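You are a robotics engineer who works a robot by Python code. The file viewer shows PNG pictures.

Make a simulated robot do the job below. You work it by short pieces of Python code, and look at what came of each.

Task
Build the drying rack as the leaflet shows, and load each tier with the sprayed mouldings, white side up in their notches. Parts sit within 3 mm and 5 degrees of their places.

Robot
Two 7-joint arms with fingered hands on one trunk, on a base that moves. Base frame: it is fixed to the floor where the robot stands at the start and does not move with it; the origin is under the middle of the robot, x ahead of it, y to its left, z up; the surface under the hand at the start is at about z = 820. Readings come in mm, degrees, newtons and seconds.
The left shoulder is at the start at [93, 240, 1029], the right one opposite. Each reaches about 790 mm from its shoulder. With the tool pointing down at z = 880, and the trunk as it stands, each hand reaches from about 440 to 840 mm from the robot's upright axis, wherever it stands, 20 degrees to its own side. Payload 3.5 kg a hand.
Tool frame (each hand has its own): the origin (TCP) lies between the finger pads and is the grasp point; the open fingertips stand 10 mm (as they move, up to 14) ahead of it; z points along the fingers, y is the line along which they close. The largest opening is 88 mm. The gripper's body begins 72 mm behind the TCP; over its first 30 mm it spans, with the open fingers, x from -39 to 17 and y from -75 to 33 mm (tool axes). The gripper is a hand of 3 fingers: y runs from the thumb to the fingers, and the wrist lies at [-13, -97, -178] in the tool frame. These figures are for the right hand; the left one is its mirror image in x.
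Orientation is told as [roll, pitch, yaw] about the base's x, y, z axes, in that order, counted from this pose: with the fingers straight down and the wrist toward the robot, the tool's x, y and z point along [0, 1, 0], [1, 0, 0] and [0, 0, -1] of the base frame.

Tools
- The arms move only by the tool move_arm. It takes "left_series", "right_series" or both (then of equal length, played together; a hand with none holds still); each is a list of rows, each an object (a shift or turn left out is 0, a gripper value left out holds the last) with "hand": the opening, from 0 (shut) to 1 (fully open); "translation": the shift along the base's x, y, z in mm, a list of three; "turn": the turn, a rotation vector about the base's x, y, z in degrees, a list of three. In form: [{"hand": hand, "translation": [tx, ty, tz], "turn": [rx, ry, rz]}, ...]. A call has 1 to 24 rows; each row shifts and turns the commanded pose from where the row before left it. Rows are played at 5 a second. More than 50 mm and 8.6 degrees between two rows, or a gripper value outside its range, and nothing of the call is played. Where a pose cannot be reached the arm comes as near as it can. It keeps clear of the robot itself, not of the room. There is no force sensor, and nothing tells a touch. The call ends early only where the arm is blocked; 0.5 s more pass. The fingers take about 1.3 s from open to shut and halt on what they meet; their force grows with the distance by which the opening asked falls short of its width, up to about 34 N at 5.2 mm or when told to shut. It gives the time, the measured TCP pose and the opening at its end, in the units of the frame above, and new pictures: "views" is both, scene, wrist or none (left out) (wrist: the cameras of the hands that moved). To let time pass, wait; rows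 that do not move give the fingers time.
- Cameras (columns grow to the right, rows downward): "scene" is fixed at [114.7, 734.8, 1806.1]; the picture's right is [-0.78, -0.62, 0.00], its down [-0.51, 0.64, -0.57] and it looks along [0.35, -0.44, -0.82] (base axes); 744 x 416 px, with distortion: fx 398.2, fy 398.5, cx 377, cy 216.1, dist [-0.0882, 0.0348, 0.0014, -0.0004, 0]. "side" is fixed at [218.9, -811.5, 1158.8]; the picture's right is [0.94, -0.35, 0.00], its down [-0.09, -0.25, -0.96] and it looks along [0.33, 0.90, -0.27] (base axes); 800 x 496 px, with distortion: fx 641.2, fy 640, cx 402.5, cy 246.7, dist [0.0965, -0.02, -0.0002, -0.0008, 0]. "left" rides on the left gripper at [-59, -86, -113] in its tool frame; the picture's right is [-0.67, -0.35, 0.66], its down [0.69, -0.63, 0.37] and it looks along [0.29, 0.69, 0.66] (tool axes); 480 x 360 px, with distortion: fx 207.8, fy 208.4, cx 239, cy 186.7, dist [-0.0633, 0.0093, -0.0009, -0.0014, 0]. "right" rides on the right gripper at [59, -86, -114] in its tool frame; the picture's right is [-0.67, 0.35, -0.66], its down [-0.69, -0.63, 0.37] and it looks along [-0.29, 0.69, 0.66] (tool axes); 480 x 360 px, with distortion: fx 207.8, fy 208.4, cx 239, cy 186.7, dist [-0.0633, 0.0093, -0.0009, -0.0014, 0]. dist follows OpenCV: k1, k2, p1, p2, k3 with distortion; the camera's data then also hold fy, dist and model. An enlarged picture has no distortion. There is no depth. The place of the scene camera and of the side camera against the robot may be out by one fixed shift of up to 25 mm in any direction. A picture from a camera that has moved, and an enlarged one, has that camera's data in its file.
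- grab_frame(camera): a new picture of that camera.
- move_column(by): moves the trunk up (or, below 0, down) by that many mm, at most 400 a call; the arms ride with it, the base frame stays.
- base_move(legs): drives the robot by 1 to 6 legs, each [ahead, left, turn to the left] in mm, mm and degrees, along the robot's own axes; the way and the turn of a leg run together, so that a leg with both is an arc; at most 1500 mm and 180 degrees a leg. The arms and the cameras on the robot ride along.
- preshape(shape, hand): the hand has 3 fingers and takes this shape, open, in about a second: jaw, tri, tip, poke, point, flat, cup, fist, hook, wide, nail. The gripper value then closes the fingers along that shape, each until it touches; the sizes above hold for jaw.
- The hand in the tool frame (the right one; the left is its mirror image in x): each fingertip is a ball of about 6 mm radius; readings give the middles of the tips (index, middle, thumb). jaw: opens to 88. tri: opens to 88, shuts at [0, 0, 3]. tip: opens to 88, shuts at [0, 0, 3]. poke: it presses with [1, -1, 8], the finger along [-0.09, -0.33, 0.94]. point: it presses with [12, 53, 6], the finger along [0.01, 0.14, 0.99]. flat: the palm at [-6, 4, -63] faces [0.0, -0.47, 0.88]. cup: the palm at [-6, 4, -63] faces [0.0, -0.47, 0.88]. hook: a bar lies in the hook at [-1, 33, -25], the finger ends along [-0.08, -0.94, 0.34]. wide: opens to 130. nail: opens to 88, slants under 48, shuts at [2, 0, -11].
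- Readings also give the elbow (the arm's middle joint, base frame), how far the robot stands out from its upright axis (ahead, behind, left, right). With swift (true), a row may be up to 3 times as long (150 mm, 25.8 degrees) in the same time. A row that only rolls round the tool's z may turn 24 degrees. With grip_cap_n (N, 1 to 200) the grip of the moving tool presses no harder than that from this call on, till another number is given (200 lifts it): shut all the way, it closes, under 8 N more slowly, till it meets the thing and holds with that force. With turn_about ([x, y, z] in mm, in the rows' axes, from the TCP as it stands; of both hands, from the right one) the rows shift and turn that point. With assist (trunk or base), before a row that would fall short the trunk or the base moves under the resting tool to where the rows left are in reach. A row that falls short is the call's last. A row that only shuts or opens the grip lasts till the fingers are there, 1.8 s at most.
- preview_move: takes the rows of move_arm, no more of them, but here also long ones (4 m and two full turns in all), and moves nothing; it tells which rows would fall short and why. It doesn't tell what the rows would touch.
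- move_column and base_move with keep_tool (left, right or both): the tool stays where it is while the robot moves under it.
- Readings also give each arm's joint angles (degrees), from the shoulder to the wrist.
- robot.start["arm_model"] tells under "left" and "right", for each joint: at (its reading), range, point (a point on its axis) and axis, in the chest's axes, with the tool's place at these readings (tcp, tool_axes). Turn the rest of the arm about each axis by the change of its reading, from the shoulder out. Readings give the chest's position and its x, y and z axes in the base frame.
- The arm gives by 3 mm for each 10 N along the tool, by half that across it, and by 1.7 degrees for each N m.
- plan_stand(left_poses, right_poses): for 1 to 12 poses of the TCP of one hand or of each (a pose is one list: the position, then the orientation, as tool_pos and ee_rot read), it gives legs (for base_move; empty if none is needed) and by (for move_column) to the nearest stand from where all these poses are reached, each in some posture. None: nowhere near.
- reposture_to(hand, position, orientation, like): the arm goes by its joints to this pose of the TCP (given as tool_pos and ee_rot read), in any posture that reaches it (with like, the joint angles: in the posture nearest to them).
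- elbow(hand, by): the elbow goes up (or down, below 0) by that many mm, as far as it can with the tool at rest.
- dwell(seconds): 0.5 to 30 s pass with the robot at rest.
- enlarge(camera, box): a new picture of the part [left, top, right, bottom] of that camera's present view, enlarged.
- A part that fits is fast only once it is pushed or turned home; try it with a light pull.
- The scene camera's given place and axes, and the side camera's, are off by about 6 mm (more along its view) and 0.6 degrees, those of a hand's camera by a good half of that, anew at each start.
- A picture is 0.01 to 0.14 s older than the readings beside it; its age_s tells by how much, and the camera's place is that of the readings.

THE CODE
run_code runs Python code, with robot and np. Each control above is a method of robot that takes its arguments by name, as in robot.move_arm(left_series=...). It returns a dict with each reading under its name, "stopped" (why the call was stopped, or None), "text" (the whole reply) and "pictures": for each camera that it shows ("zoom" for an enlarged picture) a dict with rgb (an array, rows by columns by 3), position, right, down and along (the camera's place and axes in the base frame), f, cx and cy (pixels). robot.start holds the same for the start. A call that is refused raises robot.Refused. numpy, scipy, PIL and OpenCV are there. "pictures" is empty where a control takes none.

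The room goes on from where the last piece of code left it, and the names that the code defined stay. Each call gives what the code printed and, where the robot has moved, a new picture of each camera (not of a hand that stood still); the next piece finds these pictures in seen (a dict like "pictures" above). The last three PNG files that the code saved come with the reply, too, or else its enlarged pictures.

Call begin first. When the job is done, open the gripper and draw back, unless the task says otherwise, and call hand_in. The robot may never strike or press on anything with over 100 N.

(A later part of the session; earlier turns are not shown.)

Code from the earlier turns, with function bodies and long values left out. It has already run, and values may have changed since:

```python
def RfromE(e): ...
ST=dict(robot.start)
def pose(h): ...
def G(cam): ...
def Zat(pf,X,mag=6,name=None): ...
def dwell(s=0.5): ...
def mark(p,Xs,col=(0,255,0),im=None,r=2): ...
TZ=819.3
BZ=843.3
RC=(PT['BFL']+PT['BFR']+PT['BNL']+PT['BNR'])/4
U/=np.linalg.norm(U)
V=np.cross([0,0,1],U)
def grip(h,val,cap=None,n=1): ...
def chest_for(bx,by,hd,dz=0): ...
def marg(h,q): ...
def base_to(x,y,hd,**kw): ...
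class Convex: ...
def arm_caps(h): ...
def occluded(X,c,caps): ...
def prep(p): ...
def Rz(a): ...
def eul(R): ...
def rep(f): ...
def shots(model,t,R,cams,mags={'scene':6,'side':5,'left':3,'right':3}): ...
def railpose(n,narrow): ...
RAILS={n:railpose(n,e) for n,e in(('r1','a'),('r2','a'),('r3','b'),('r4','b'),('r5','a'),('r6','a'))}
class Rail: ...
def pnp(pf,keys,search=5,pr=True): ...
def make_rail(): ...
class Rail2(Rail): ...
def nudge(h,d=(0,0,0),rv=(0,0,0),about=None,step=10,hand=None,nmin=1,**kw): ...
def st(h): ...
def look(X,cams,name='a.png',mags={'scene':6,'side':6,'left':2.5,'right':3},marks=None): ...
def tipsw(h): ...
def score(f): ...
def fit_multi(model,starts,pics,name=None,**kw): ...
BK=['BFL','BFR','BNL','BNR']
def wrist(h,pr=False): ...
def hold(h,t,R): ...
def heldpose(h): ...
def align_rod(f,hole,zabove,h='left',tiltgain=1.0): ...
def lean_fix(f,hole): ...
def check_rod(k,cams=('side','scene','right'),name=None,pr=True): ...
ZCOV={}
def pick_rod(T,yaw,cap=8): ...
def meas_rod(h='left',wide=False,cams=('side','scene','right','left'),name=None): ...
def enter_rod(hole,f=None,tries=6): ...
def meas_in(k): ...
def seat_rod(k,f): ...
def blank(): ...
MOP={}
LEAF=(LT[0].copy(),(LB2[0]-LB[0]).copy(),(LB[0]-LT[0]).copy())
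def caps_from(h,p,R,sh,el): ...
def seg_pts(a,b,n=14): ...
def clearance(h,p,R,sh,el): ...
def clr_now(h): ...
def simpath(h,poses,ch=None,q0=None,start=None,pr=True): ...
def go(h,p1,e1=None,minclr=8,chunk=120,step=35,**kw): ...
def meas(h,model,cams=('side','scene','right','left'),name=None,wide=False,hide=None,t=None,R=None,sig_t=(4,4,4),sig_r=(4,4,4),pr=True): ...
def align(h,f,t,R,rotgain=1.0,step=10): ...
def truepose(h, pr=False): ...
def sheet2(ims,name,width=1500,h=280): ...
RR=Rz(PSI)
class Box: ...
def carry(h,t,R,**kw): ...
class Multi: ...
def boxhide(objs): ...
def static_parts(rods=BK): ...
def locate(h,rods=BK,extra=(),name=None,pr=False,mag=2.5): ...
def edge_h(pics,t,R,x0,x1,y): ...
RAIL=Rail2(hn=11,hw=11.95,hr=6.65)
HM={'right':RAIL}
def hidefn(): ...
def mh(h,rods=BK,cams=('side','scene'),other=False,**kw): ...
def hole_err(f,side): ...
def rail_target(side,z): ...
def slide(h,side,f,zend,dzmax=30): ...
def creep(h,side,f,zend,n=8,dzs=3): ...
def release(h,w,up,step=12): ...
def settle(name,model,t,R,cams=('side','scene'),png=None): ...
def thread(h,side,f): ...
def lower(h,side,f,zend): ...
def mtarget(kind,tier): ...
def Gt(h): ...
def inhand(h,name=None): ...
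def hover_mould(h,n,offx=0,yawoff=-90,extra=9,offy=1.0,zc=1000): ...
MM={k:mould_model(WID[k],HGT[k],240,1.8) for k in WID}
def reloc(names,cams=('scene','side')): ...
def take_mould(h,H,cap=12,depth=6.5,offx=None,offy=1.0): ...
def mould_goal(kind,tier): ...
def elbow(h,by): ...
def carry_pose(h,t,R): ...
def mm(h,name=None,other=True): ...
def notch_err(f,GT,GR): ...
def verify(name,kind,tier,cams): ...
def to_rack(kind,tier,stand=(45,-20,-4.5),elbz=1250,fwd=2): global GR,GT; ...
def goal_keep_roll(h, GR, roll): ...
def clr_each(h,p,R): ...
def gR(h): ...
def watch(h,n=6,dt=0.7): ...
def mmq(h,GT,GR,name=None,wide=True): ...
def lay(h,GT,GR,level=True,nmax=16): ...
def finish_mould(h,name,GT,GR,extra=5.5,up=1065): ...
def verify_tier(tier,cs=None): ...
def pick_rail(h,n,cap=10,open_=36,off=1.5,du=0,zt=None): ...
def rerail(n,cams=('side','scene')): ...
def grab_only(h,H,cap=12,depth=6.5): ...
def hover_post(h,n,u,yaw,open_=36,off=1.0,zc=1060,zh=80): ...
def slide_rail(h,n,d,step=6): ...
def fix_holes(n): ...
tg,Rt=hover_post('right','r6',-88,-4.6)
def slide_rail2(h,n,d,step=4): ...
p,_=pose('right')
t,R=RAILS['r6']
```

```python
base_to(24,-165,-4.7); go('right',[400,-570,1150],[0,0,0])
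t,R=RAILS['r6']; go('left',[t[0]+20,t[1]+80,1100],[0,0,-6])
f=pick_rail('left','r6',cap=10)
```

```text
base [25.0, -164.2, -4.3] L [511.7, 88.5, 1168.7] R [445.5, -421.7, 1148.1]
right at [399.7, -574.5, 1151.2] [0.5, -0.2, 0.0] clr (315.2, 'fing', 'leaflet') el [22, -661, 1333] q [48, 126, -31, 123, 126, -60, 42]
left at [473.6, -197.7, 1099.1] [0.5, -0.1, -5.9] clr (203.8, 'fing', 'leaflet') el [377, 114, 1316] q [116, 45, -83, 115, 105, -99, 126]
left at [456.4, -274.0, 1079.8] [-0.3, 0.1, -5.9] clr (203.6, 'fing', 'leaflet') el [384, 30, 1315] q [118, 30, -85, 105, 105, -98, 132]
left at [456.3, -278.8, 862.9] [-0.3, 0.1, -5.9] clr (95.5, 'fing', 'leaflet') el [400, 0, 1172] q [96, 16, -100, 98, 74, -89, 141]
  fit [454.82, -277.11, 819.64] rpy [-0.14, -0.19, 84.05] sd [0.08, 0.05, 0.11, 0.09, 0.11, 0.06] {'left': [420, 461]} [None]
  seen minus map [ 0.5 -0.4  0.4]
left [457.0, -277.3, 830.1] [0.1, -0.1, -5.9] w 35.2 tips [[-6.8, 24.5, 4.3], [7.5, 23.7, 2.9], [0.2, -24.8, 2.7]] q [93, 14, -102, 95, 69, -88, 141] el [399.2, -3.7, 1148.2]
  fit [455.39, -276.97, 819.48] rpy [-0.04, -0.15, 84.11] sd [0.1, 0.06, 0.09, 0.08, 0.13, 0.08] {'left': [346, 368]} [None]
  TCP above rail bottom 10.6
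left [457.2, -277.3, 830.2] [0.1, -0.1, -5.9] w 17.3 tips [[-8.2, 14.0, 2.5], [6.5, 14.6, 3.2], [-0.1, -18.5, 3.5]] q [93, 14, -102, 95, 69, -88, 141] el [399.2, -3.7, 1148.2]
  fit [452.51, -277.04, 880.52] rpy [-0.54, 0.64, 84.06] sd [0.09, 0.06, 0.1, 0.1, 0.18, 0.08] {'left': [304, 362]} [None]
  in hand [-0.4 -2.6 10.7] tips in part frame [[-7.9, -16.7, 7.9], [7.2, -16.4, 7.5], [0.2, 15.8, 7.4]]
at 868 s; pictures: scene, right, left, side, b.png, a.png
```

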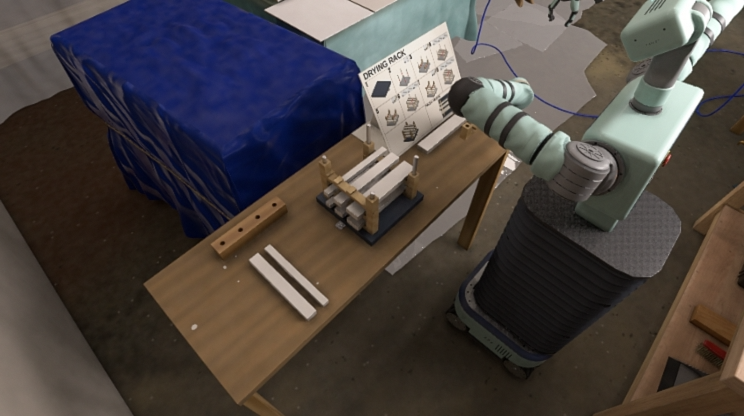

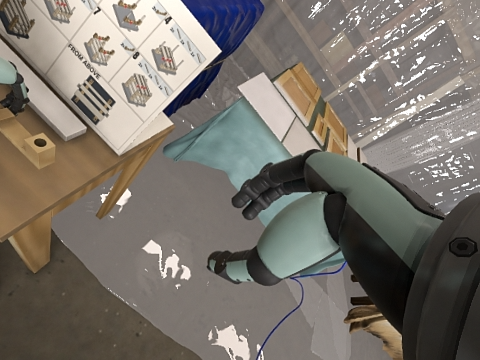

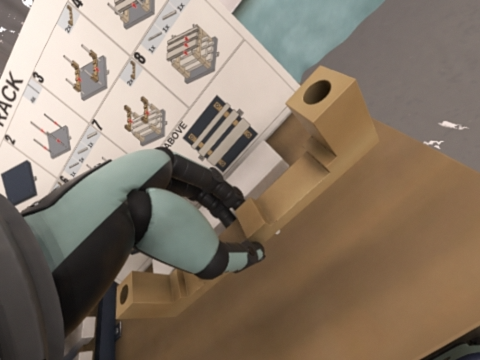

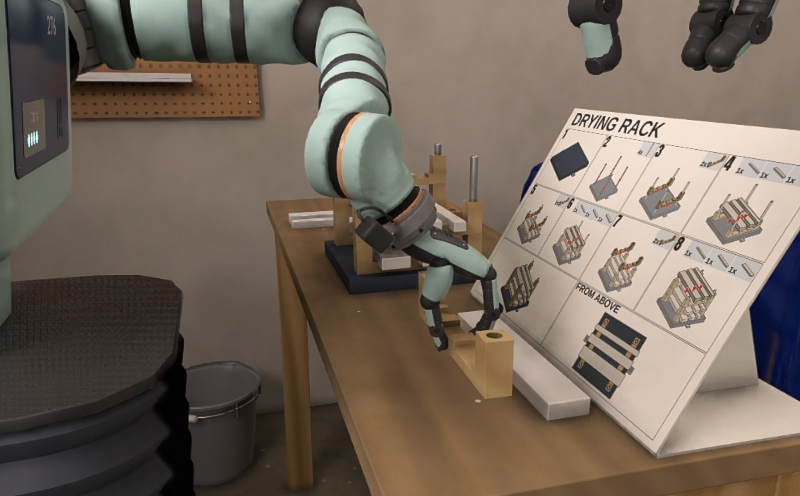

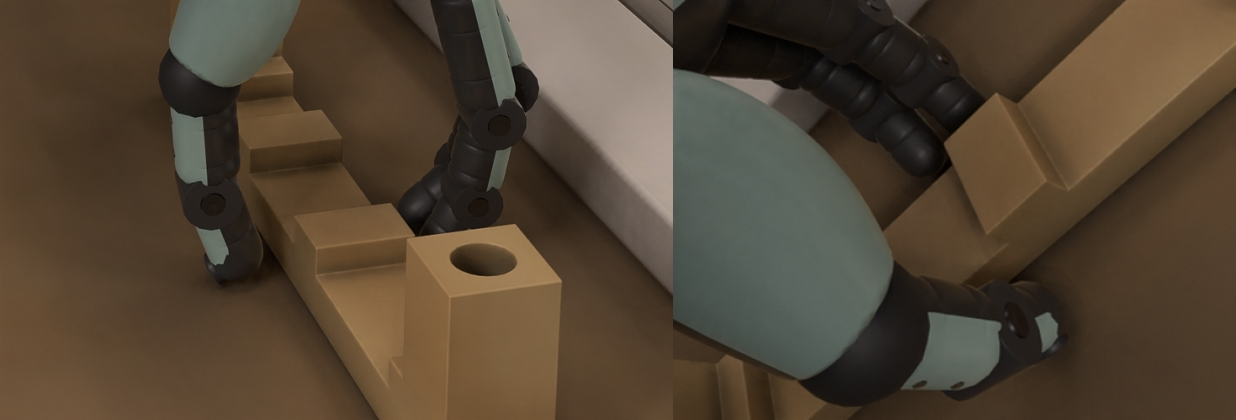

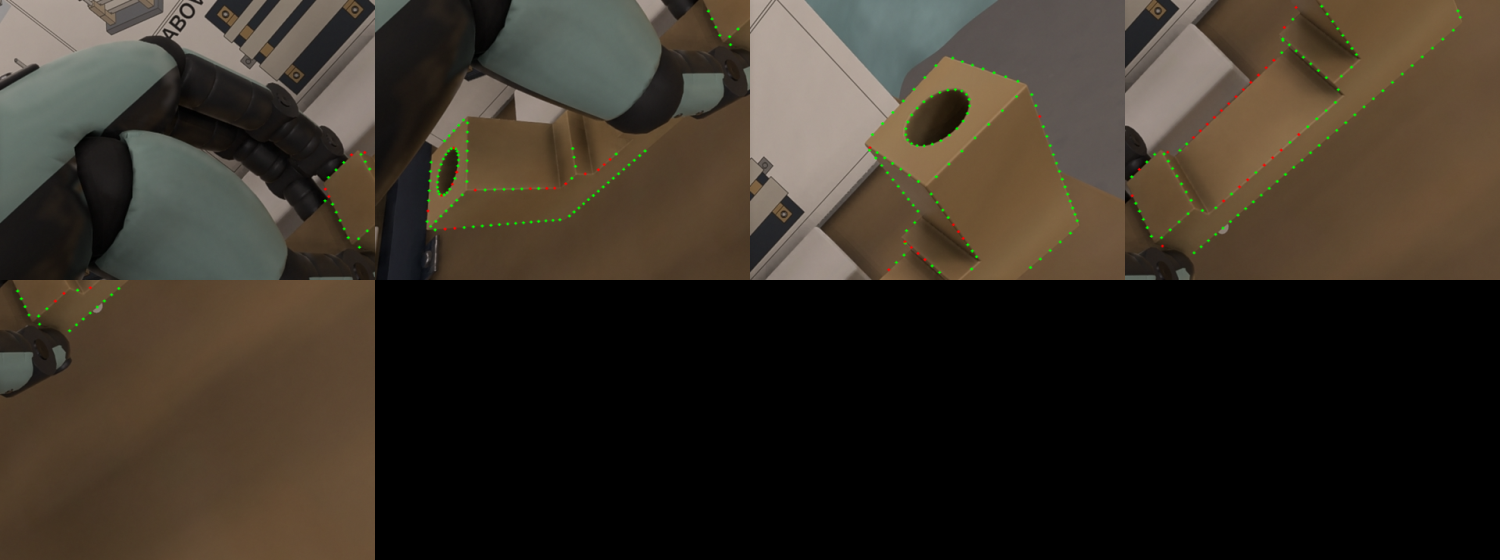

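```python
p,_=pose('left'); go('left',[p[0],p[1],1060],step=20); go('left',[480,-80,1062],[0,0,-30],step=20); go('left',[510,30,1062],[0,0,-94.5],step=20)
base_to(55,-110,-4.7); f=inhand('left')
carry('left',rail_target('R',1034),RR,step=20); f=mh('left',name='a.png')
pp,Rt=carry_pose('left',rail_target('R',BZ+100),RR); simpath('left',[list(pp)+[Rt]])
```

```text
left at [455.5, -276.8, 1059.4] [-0.1, 0.2, -6.0] clr (193.9, 'fing', 'leaflet') el [390, 27, 1299] q [116, 28, -86, 105, 102, -98, 133]
left at [481.3, -78.6, 1064.7] [-0.3, 0.1, -30.1] clr (166.2, 'thumb', 'BNR') el [326, 255, 1257] q [96, 72, -74, 128, 93, -75, 80]
left at [510.1, 27.6, 1061.4] [0.2, -0.4, -94.7] clr (85.0, 'thumb', 'BNR') el [300, 297, 1213] q [77, 78, -58, 98, 151, -86, -31]
base [53.5, -111.6, -4.3] L [541.2, 84.0, 1059.1] R [429.7, -516.7, 1150.7]
  fit [541.1, 86.48, 1048.47] rpy [-0.75, 0.77, -5.11] sd [0.07, 0.1, 0.11, 0.16, 0.09, 0.07] {'left': [303, 357]} [None]
  in hand [-0.3 -2.6 10.6] tips in part frame [[-7.9, -16.7, 7.9], [7.7, -15.4, 7.8], [0.5, 15.3, 7.2]]
left at [555.4, 84.1, 1045.8] [0.9, 0.3, -94.0] clr (94.3, 'fing', 'BFR') el [334, 344, 1203] q [76, 76, -59, 95, 149, -85, -32]
  fit [554.22, 85.6, 1034.35] rpy [0.05, 0.39, -4.68] sd [0.05, 0.08, 0.04, 0.14, 0.04, 0.06] {'side': [336, 486], 'scene': [108, 215], 'left': [244, 350]} [None, None, 456]
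   [558, 87, 955] -93 err 0 marg 18 clr 59 palm BFR [65, 72, -60, 93, 140, -76, -42] el [336, 343, 1160]
at 880 s; pictures: scene, right, left, side, a.png
```

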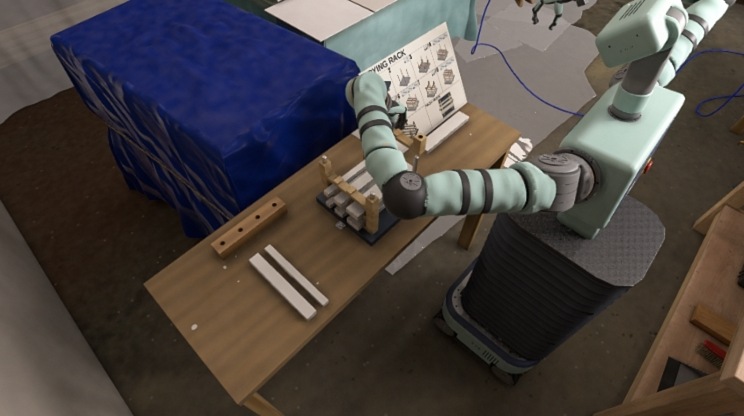

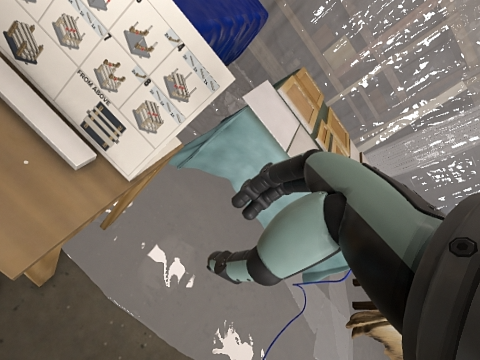

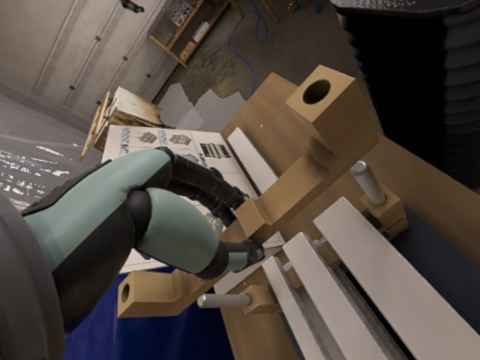

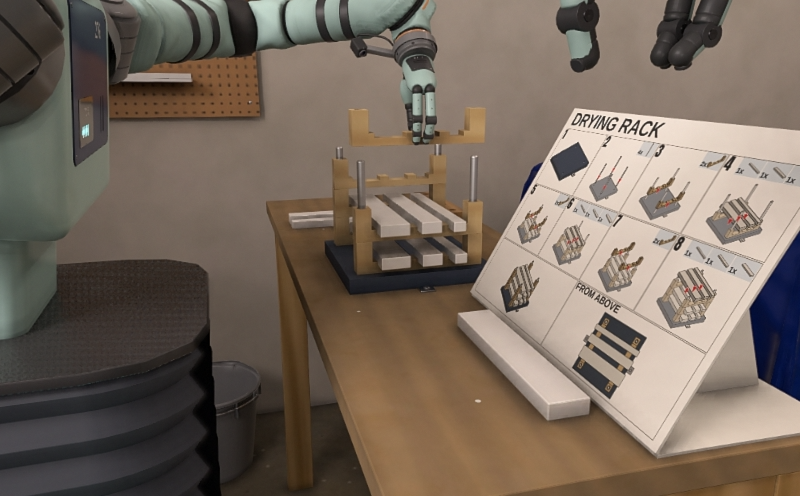

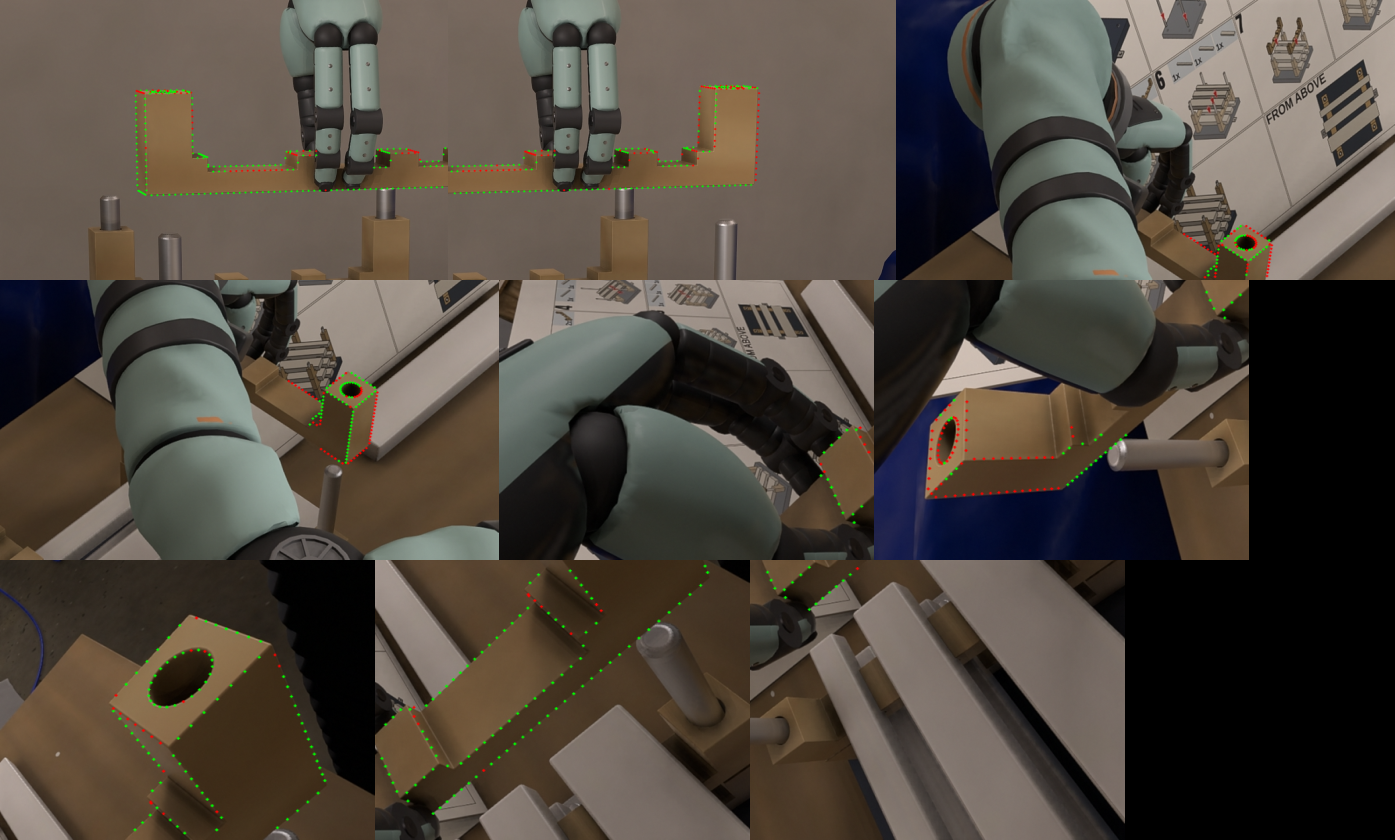

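```python
go('right',[460,-330,1150],[0,0,15]); go('right',[470,-190,1140],[0,0,32])
def mh(h,rods=BK,cams=('side','scene'),other=True,**kw):
    cs=list(cams)+[locate(h,BK)]
    if other: cs.append(locate('left' if h=='right' else 'right',BK))
    cs=[c for c in cs if isinstance(c,str) or c.get('n',1)>0]
    return meas(h,HM[h],cams=cs,hide=hidefn(),**kw)
locate('left',pr=True); locate('right',pr=True); f=mh('left',name='a.png')
```

```text
right at [460.6, -330.8, 1149.2] [-0.2, -0.2, 14.8] clr (232.0, 'fing', 'leaflet') el [254, -611, 1219] q [77, 78, -33, 130, 118, -106, 85]
right at [470.0, -188.5, 1140.9] [0.1, 0.0, 31.8] clr (233.3, 'fing', 'leaflet') el [361, -512, 1210] q [88, 51, -44, 123, 112, -109, 86]
  locate left shift [-0.2  0.3  1.6] rot [-0.07, 0.06, 0.03] sd [0.21, 0.33, 0.19] {'left': [731, 1119]}
  locate right shift [-0.2 -0.9  1.9] rot [-0.04, 0.08, -0.02] sd [0.18, 0.29, 0.35] {'right': [1050, 1647]}
  fit [554.97, 87.48, 1034.13] rpy [1.04, -0.71, -4.41] sd [0.04, 0.06, 0.03, 0.1, 0.03, 0.04] {'side': [328, 486], 'scene': [162, 228], 'left': [234, 363], 'right': [244, 463]} [None, None, 720, 1026]
at 885 s; pictures: scene, right, side, a.png
```

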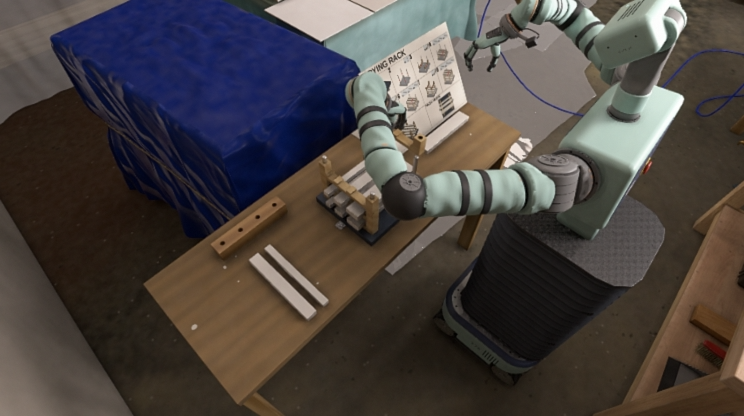

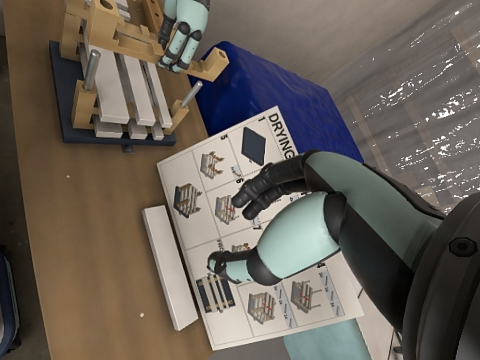

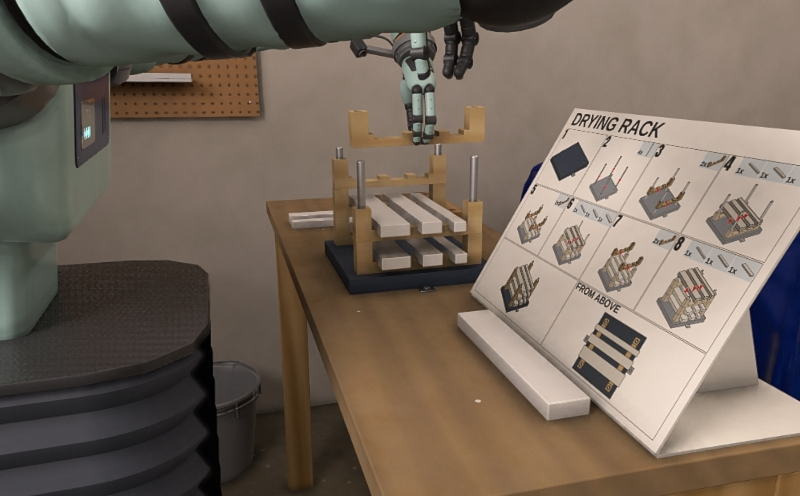

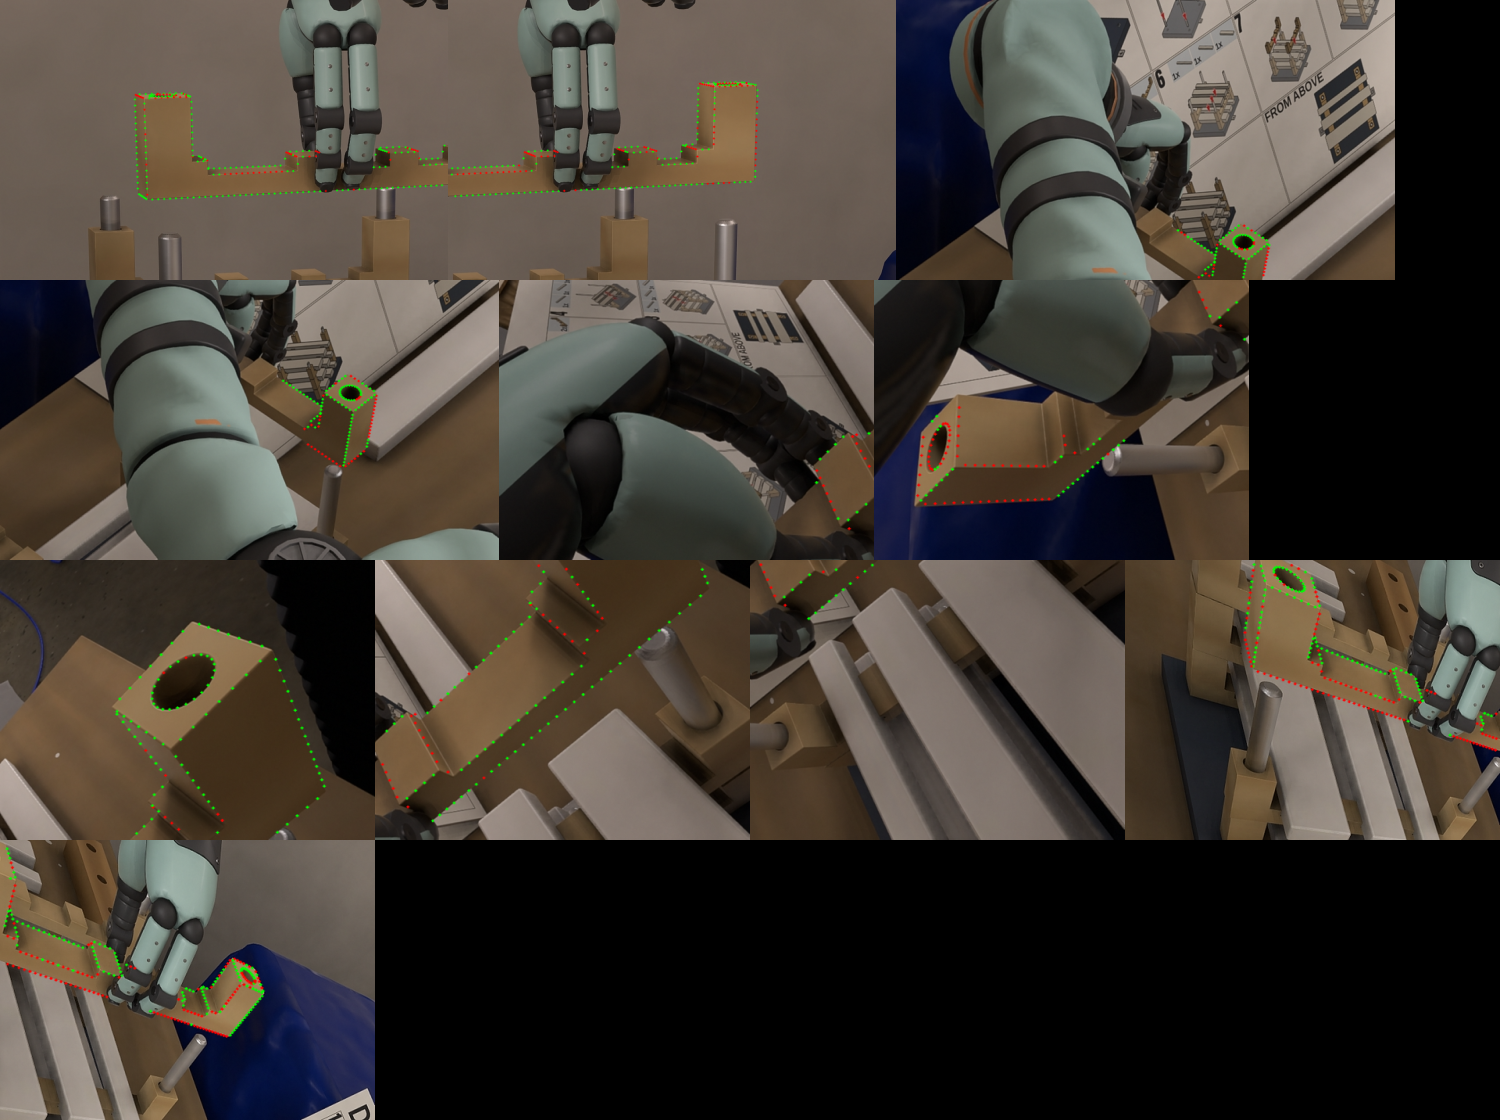

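```python
f=thread('left','R',f); f=lower('left','R',f,BZ+100); look(rail_target('R',BZ+110),['side','scene','right'],mags={'side':5,'scene':7,'right':2.5})
```

```text
fit [557.48, 87.18, 1021.57] rpy [-0.19, -0.23, -4.31] sd [0.04, 0.07, 0.04, 0.11, 0.03, 0.03] {'side': [290, 488], 'scene': [154, 223], 'left': [302, 353], 'right': [190, 494]} [None, None, 628, 1316]
  fit [556.34, 89.18, 1016.73] rpy [-0.28, -0.11, -4.4] sd [0.04, 0.06, 0.03, 0.1, 0.02, 0.04] {'side': [386, 489], 'scene': [139, 224], 'left': [274, 364], 'right': [291, 492]} [None, None, 625, 1277]
   holes [[-0.6, 0.2, 1016.9], [-1.0, 0.1, 1016.6]]
  fit [556.37, 89.37, 1016.88] rpy [-0.3, 0.12, -4.24] sd [0.05, 0.07, 0.04, 0.13, 0.03, 0.04] {'side': [278, 489], 'scene': [147, 220], 'left': [193, 356], 'right': [197, 493]} [None, None, 697, 1296]
   holes [[-0.5, 0.6, 1016.7], [-0.9, 0.0, 1017.1]]
  fit [557.83, 88.8, 1016.84] rpy [0.45, -0.0, -4.93] sd [0.04, 0.07, 0.03, 0.13, 0.03, 0.03] {'side': [380, 490], 'scene': [164, 220], 'left': [159, 351], 'right': [256, 500]} [None, None, 547, 1266]
   holes [[0.8, -1.0, 1016.8], [0.6, 0.5, 1016.8]]
  fit [557.02, 88.4, 1016.08] rpy [0.35, 0.08, -4.34] sd [0.05, 0.07, 0.03, 0.11, 0.03, 0.03] {'side': [372, 482], 'scene': [150, 219], 'left': [210, 355], 'right': [184, 497]} [None, None, 713, 1244]
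   holes [[0.1, -0.5, 1016.0], [-0.3, -0.8, 1016.2]]
  fit [557.32, 88.92, 1007.63] rpy [0.37, 0.08, -4.42] sd [0.04, 0.07, 0.03, 0.12, 0.03, 0.04] {'side': [293, 483], 'scene': [139, 222], 'left': [275, 356], 'right': [262, 497]} [None, None, 360, 1219]
   went 8.5 pitch 0.08
   z 985.8 asked 22.0 went 21.8 off [0.4, -0.2] rpy [-0.18, 0.27, 0.11] (70.6, 'fing', 'BFR') {'side': 331, 'scene': 64, 'left': 249, 'right': 269}
   z 964.6 asked 22.0 went 21.2 off [0.2, -0.1] rpy [-0.13, -1.03, -0.01] (64.8, 'palm', 'BFR') {'side': 226, 'scene': 155, 'left': 231, 'right': 117}
   z 954.1 asked 9.3 went 10.5 off [-0.4, -0.4] rpy [-0.11, -0.09, 0.15] (59.2, 'palm', 'BFR') {'side': 220, 'scene': 156, 'left': 277, 'right': 144}
   z 950.6 asked 4.0 went 3.5 off [0.4, 0.2] rpy [0.4, -0.02, 0.3] (57.1, 'palm', 'BFR') {'side': 261, 'scene': 122, 'left': 237, 'right': 108}
   z 946.5 asked 4.0 went 4.1 off [-0.2, 0.3] rpy [-0.16, 0.2, -0.09] (57.3, 'palm', 'BFR') {'side': 277, 'scene': 99, 'left': 282, 'right': 130}
   z 943.3 asked 3.2 went 3.3 off [-0.0, -0.2] rpy [-0.22, -0.08, -0.21] (56.3, 'palm', 'BFR') {'side': 282, 'scene': 124, 'left': 245, 'right': 174}
at 895 s; pictures: scene, left, side, a.png
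```

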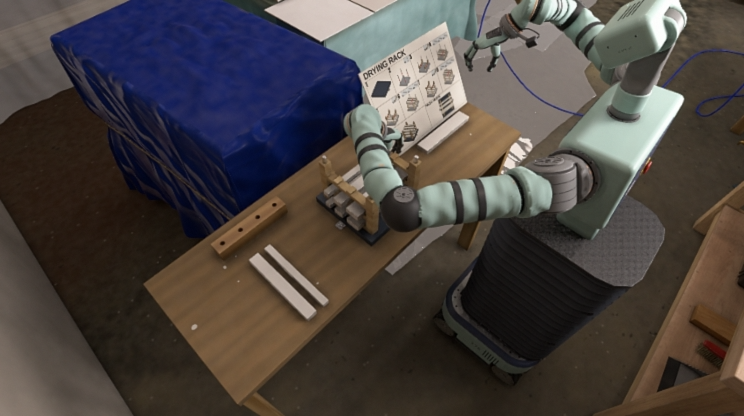

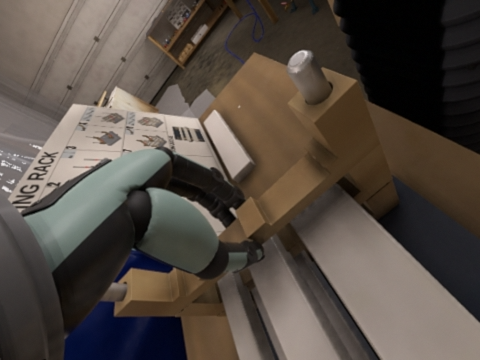

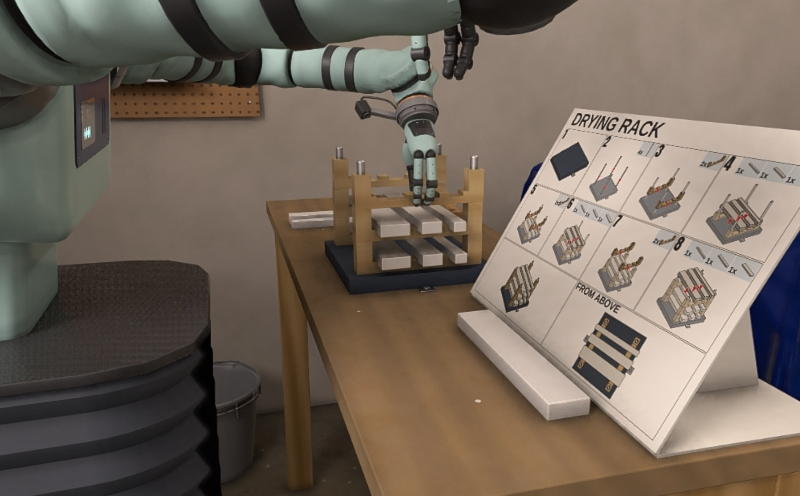

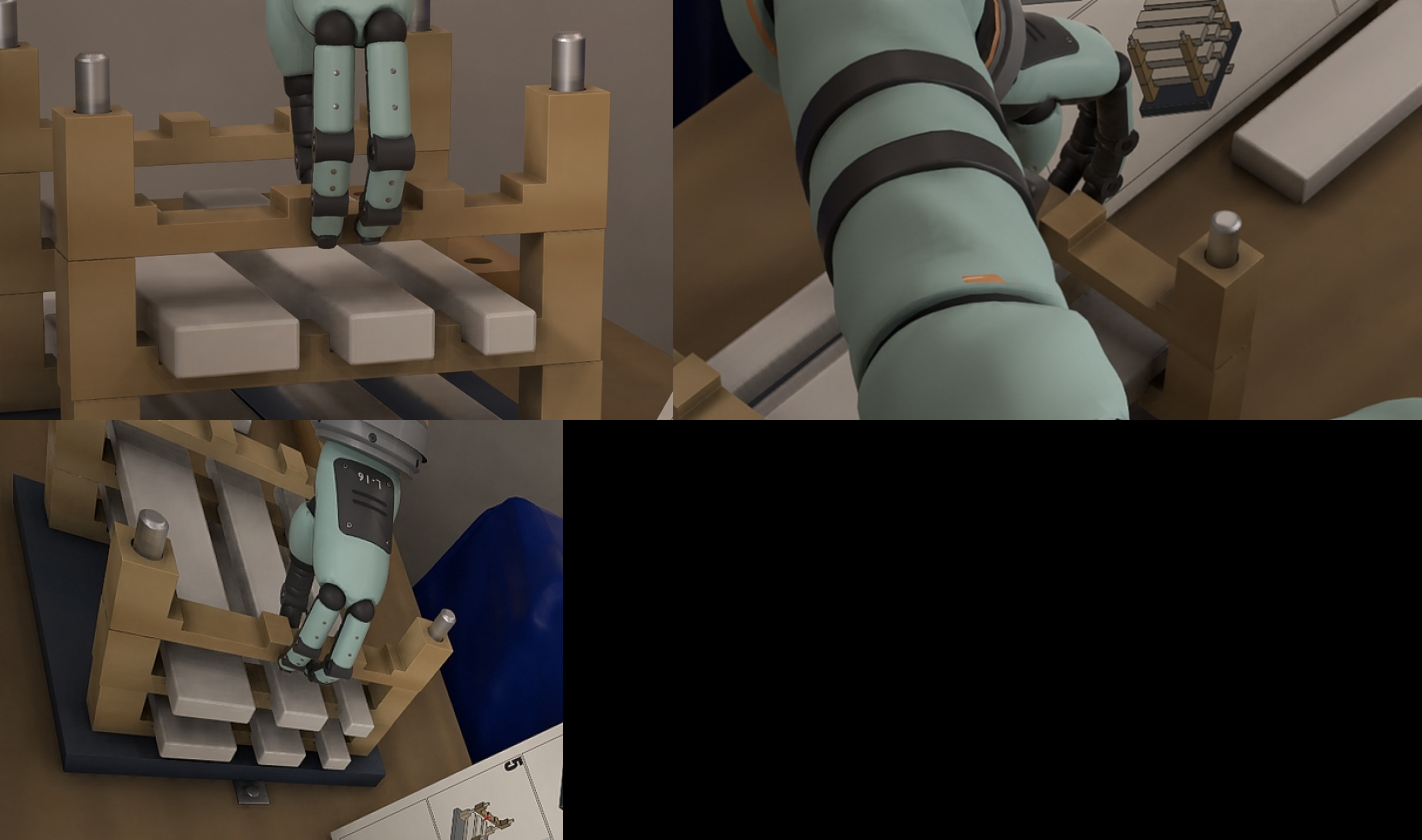

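```python
release('left',38,1075); go('left',[540,150,1100],[0,0,-10]); settle('R3',RAIL,rail_target('R',BZ+100),RR); ZCOV['BFR']=ZCOV['BNR']=BZ+150
go('right',[460,-330,1150],[0,0,15]); go('right',[420,-500,1150],[0,0,0])
t,R=MOP['W3']
for stand in[(25,-120),(45,-180),(45,-240),(45,-300)]:
    ch=chest_for(stand[0],stand[1],-4.7); print(stand, np.array(stand)@U[:2])
    simpath('left',[[t[0]-30,t[1],1080,0,0,-4.6],[t[0],t[1],900,0,0,-4.6],[t[0],t[1],835,0,0,-4.6]],ch=ch)
```

```text
left at [558.5, 86.7, 1077.8] [-0.4, -0.7, -94.5] clr (112.4, 'fing', 'BFR') el [340, 340, 1215] q [79, 75, -58, 92, 154, -91, -30]
left at [539.9, 151.0, 1098.0] [0.1, -0.1, -9.4] clr (124.9, 'thumb', 'BNR') el [246, 389, 1267] q [86, 97, -65, 124, 102, -75, 70]
  fit [556.54, 88.59, 943.32] rpy [-0.39, -0.01, -4.74] sd [0.06, 0.08, 0.04, 0.17, 0.04, 0.08] {'side': [349, 510], 'scene': [273, 432]} [None, None]
R3 error (fwd,left,up) [-0.54, -0.36, 0.02] deg [-0.39, 0.02, -0.28]
right at [460.9, -331.8, 1148.8] [0.1, 0.1, 15.0] clr (231.2, 'fing', 'leaflet') el [257, -610, 1221] q [75, 76, -33, 129, 117, -106, 85]
right at [417.6, -498.7, 1152.3] [0.1, -0.1, -0.2] clr (273.5, 'fing', 'leaflet') el [45, -603, 1335] q [49, 127, -28, 127, 126, -61, 47]
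(25, -120) 34.25251265396748
   [521, -215, 1080] -4 err 0 marg 19 clr 108 thumb BNR [109, 31, -77, 95, 100, -103, 121] el [403, 91, 1266]
   [551, -215, 900] -4 err 0 marg 46 clr 36 fing leaflet [90, 23, -86, 86, 74, -88, 118] el [411, 80, 1149]
   [551, -215, 835] -4 err 0 marg 41 clr 4 fing leaflet [84, 18, -89, 80, 65, -82, 118] el [403, 70, 1109]
(45, -180) 58.856074598382925
   [521, -215, 1080] -4 err 0 marg 18 clr 117 thumb BNR [107, 42, -77, 110, 101, -104, 125] el [417, 92, 1272]
   [551, -215, 900] -4 err 0 marg 34 clr 36 fing leaflet [87, 34, -86, 101, 72, -92, 122] el [430, 82, 1149]
   [551, -215, 835] -4 err 0 marg 44 clr 4 fing leaflet [80, 30, -89, 96, 62, -86, 122] el [424, 74, 1108]
(45, -240) 63.52015489631381
   [521, -215, 1080] -4 err 0 marg 17 clr 143 thumb BNR [104, 53, -75, 118, 100, -103, 121] el [402, 91, 1267]
   [551, -215, 900] -4 err 0 marg 26 clr 36 fing leaflet [82, 44, -83, 110, 69, -90, 119] el [416, 81, 1146]
   [551, -215, 835] -4 err 0 marg 36 clr 4 fing leaflet [75, 40, -86, 104, 58, -85, 119] el [411, 74, 1105]
(45, -300) 68.18423519424469
   [521, -215, 1080] -4 err 0 marg 17 clr 152 fing leaflet [99, 65, -73, 124, 99, -100, 114] el [375, 88, 1260]
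   [551, -215, 900] -4 err 0 marg 20 clr 36 fing leaflet [77, 55, -80, 116, 66, -87, 113] el [391, 77, 1145]
   [551, -215, 835] -4 err 0 marg 30 clr 4 fing leaflet [70, 51, -83, 110, 55, -81, 113] el [388, 69, 1104]
at 909 s; pictures: scene, right, left, side, 6850_zoom.png, 6851_zoom.png, 6852_zoom.png
```

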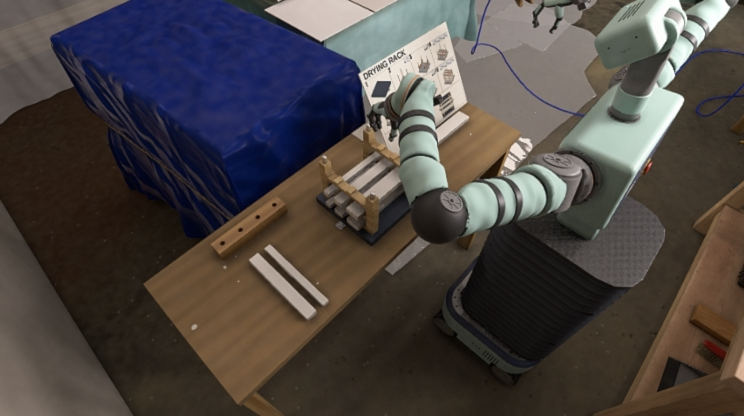

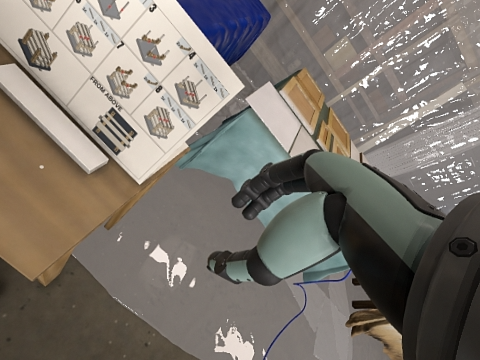

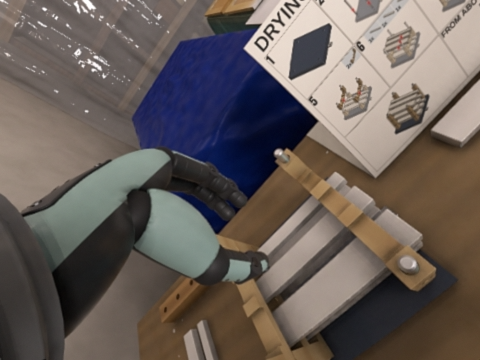

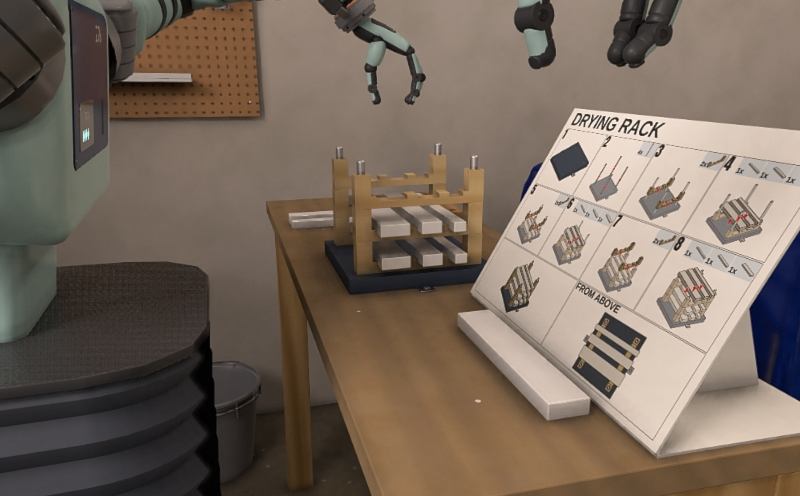

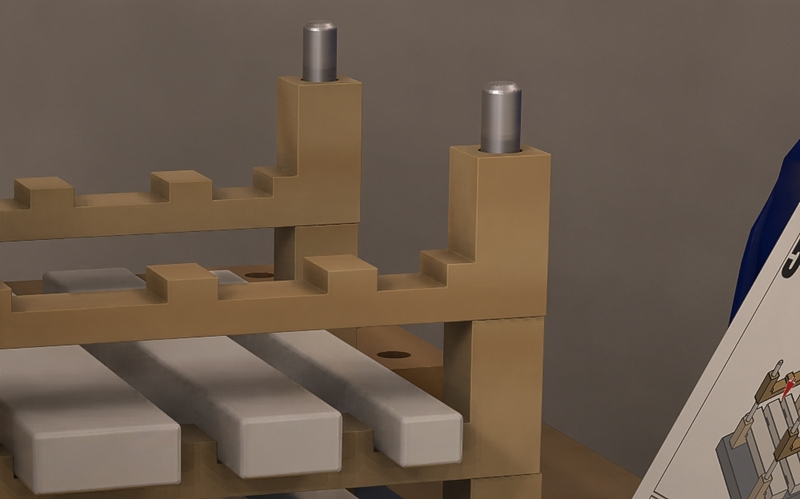

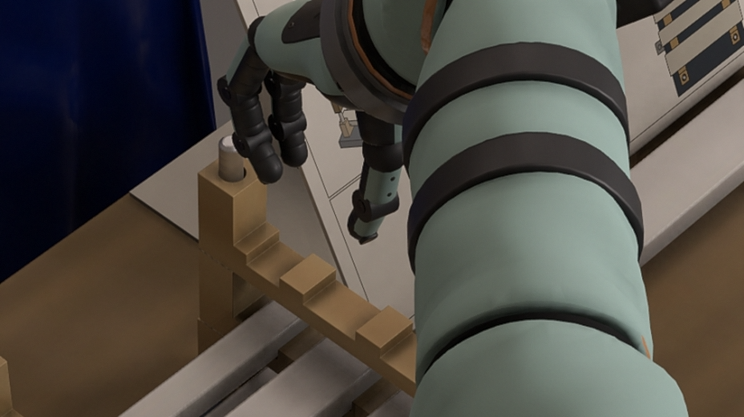

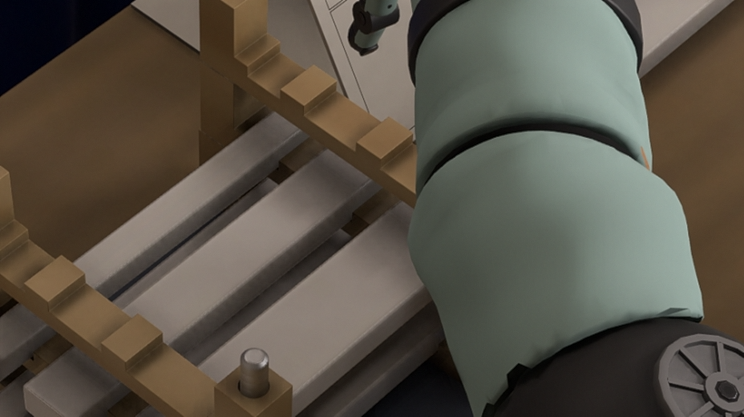

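```python
base_to(45,-170,-4.7)
t,R=MOP['W3']; Rt=RfromE([0,0,eul(R)[2]-90]); go('left',[t[0]-30,t[1]+30,1080],Rt,hand=52/88)
if ST['left_elbow'][2]<1290: elbow('left',float(1300-ST['left_elbow'][2]))
tg=t-U*3; go('left',[tg[0],tg[1],TZ+45],Rt); dwell(0.5); st('left')
f=meas(None,MM['W'],cams=(Gt('left'),),t=t,R=R,sig_t=(1.5,1.5,1),sig_r=(.2,.2,.6),name='a.png'); print('seen-map',(f['t']-t).round(1), 'tips',((tipsw('left')-f['t'])@RR).round(1).tolist())
o,e1,e2=LEAF; mk=[o+e2+e1*k for k in np.linspace(0,1,15)]+[o+e2*k+e1 for k in np.linspace(0.7,1,7)]
ims=[]
for c,X,m in(('side',t+U*35+[0,0,25],4.5),('left',t+U*30-V*100+[0,0,10],2),('scene',t+U*30+V*120+[0,0,15],8)):
    pz=Zat(G(c) if c!='left' else Gt('left'),X,m); ims.append(mark(pz,mk))
sheet2(ims,'b.png',h=450)
```

```text
base [46.6, -169.5, -4.3] L [532.4, 87.4, 1100.2] R [409.1, -559.8, 1150.9]
left at [522.5, -182.3, 1077.3] [-0.3, -0.1, -4.6] clr (151.7, 'fing', 'leaflet') el [415, 129, 1270] q [106, 46, -77, 114, 101, -103, 124]
elbow [401.2, 123.9, 1304.3] [113, 47, -86, 114, 100, -94, 123] [522.6, -181.7, 1076.1]
left at [547.6, -215.0, 867.2] [0.0, 0.2, -4.8] clr (23.1, 'fing', 'leaflet') el [431, 72, 1160] q [91, 30, -95, 98, 68, -84, 127]
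left [547.8, -215.0, 867.1] [-0.1, 0.0, -4.6] w 53.4 tips [[-6.8, 32.7, 4.4], [7.8, 30.9, 3.6], [0.6, -31.1, 2.8]] q [91, 30, -95, 98, 68, -84, 127] el [431.3, 71.6, 1159.6]
  fit [551.63, -216.83, 820.12] rpy [-0.01, -0.06, 85.49] sd [0.09, 0.16, 0.15, 0.12, 0.19, 0.07] {'left': [204, 206]} [None]
seen-map [ 0.4 -1.4  0.8] tips [[28.7, -5.4, 42.6], [27.0, 9.2, 43.4], [-35.1, 2.2, 44.2]]
at 919 s; pictures: scene, right, left, side, a.png, b.png
```

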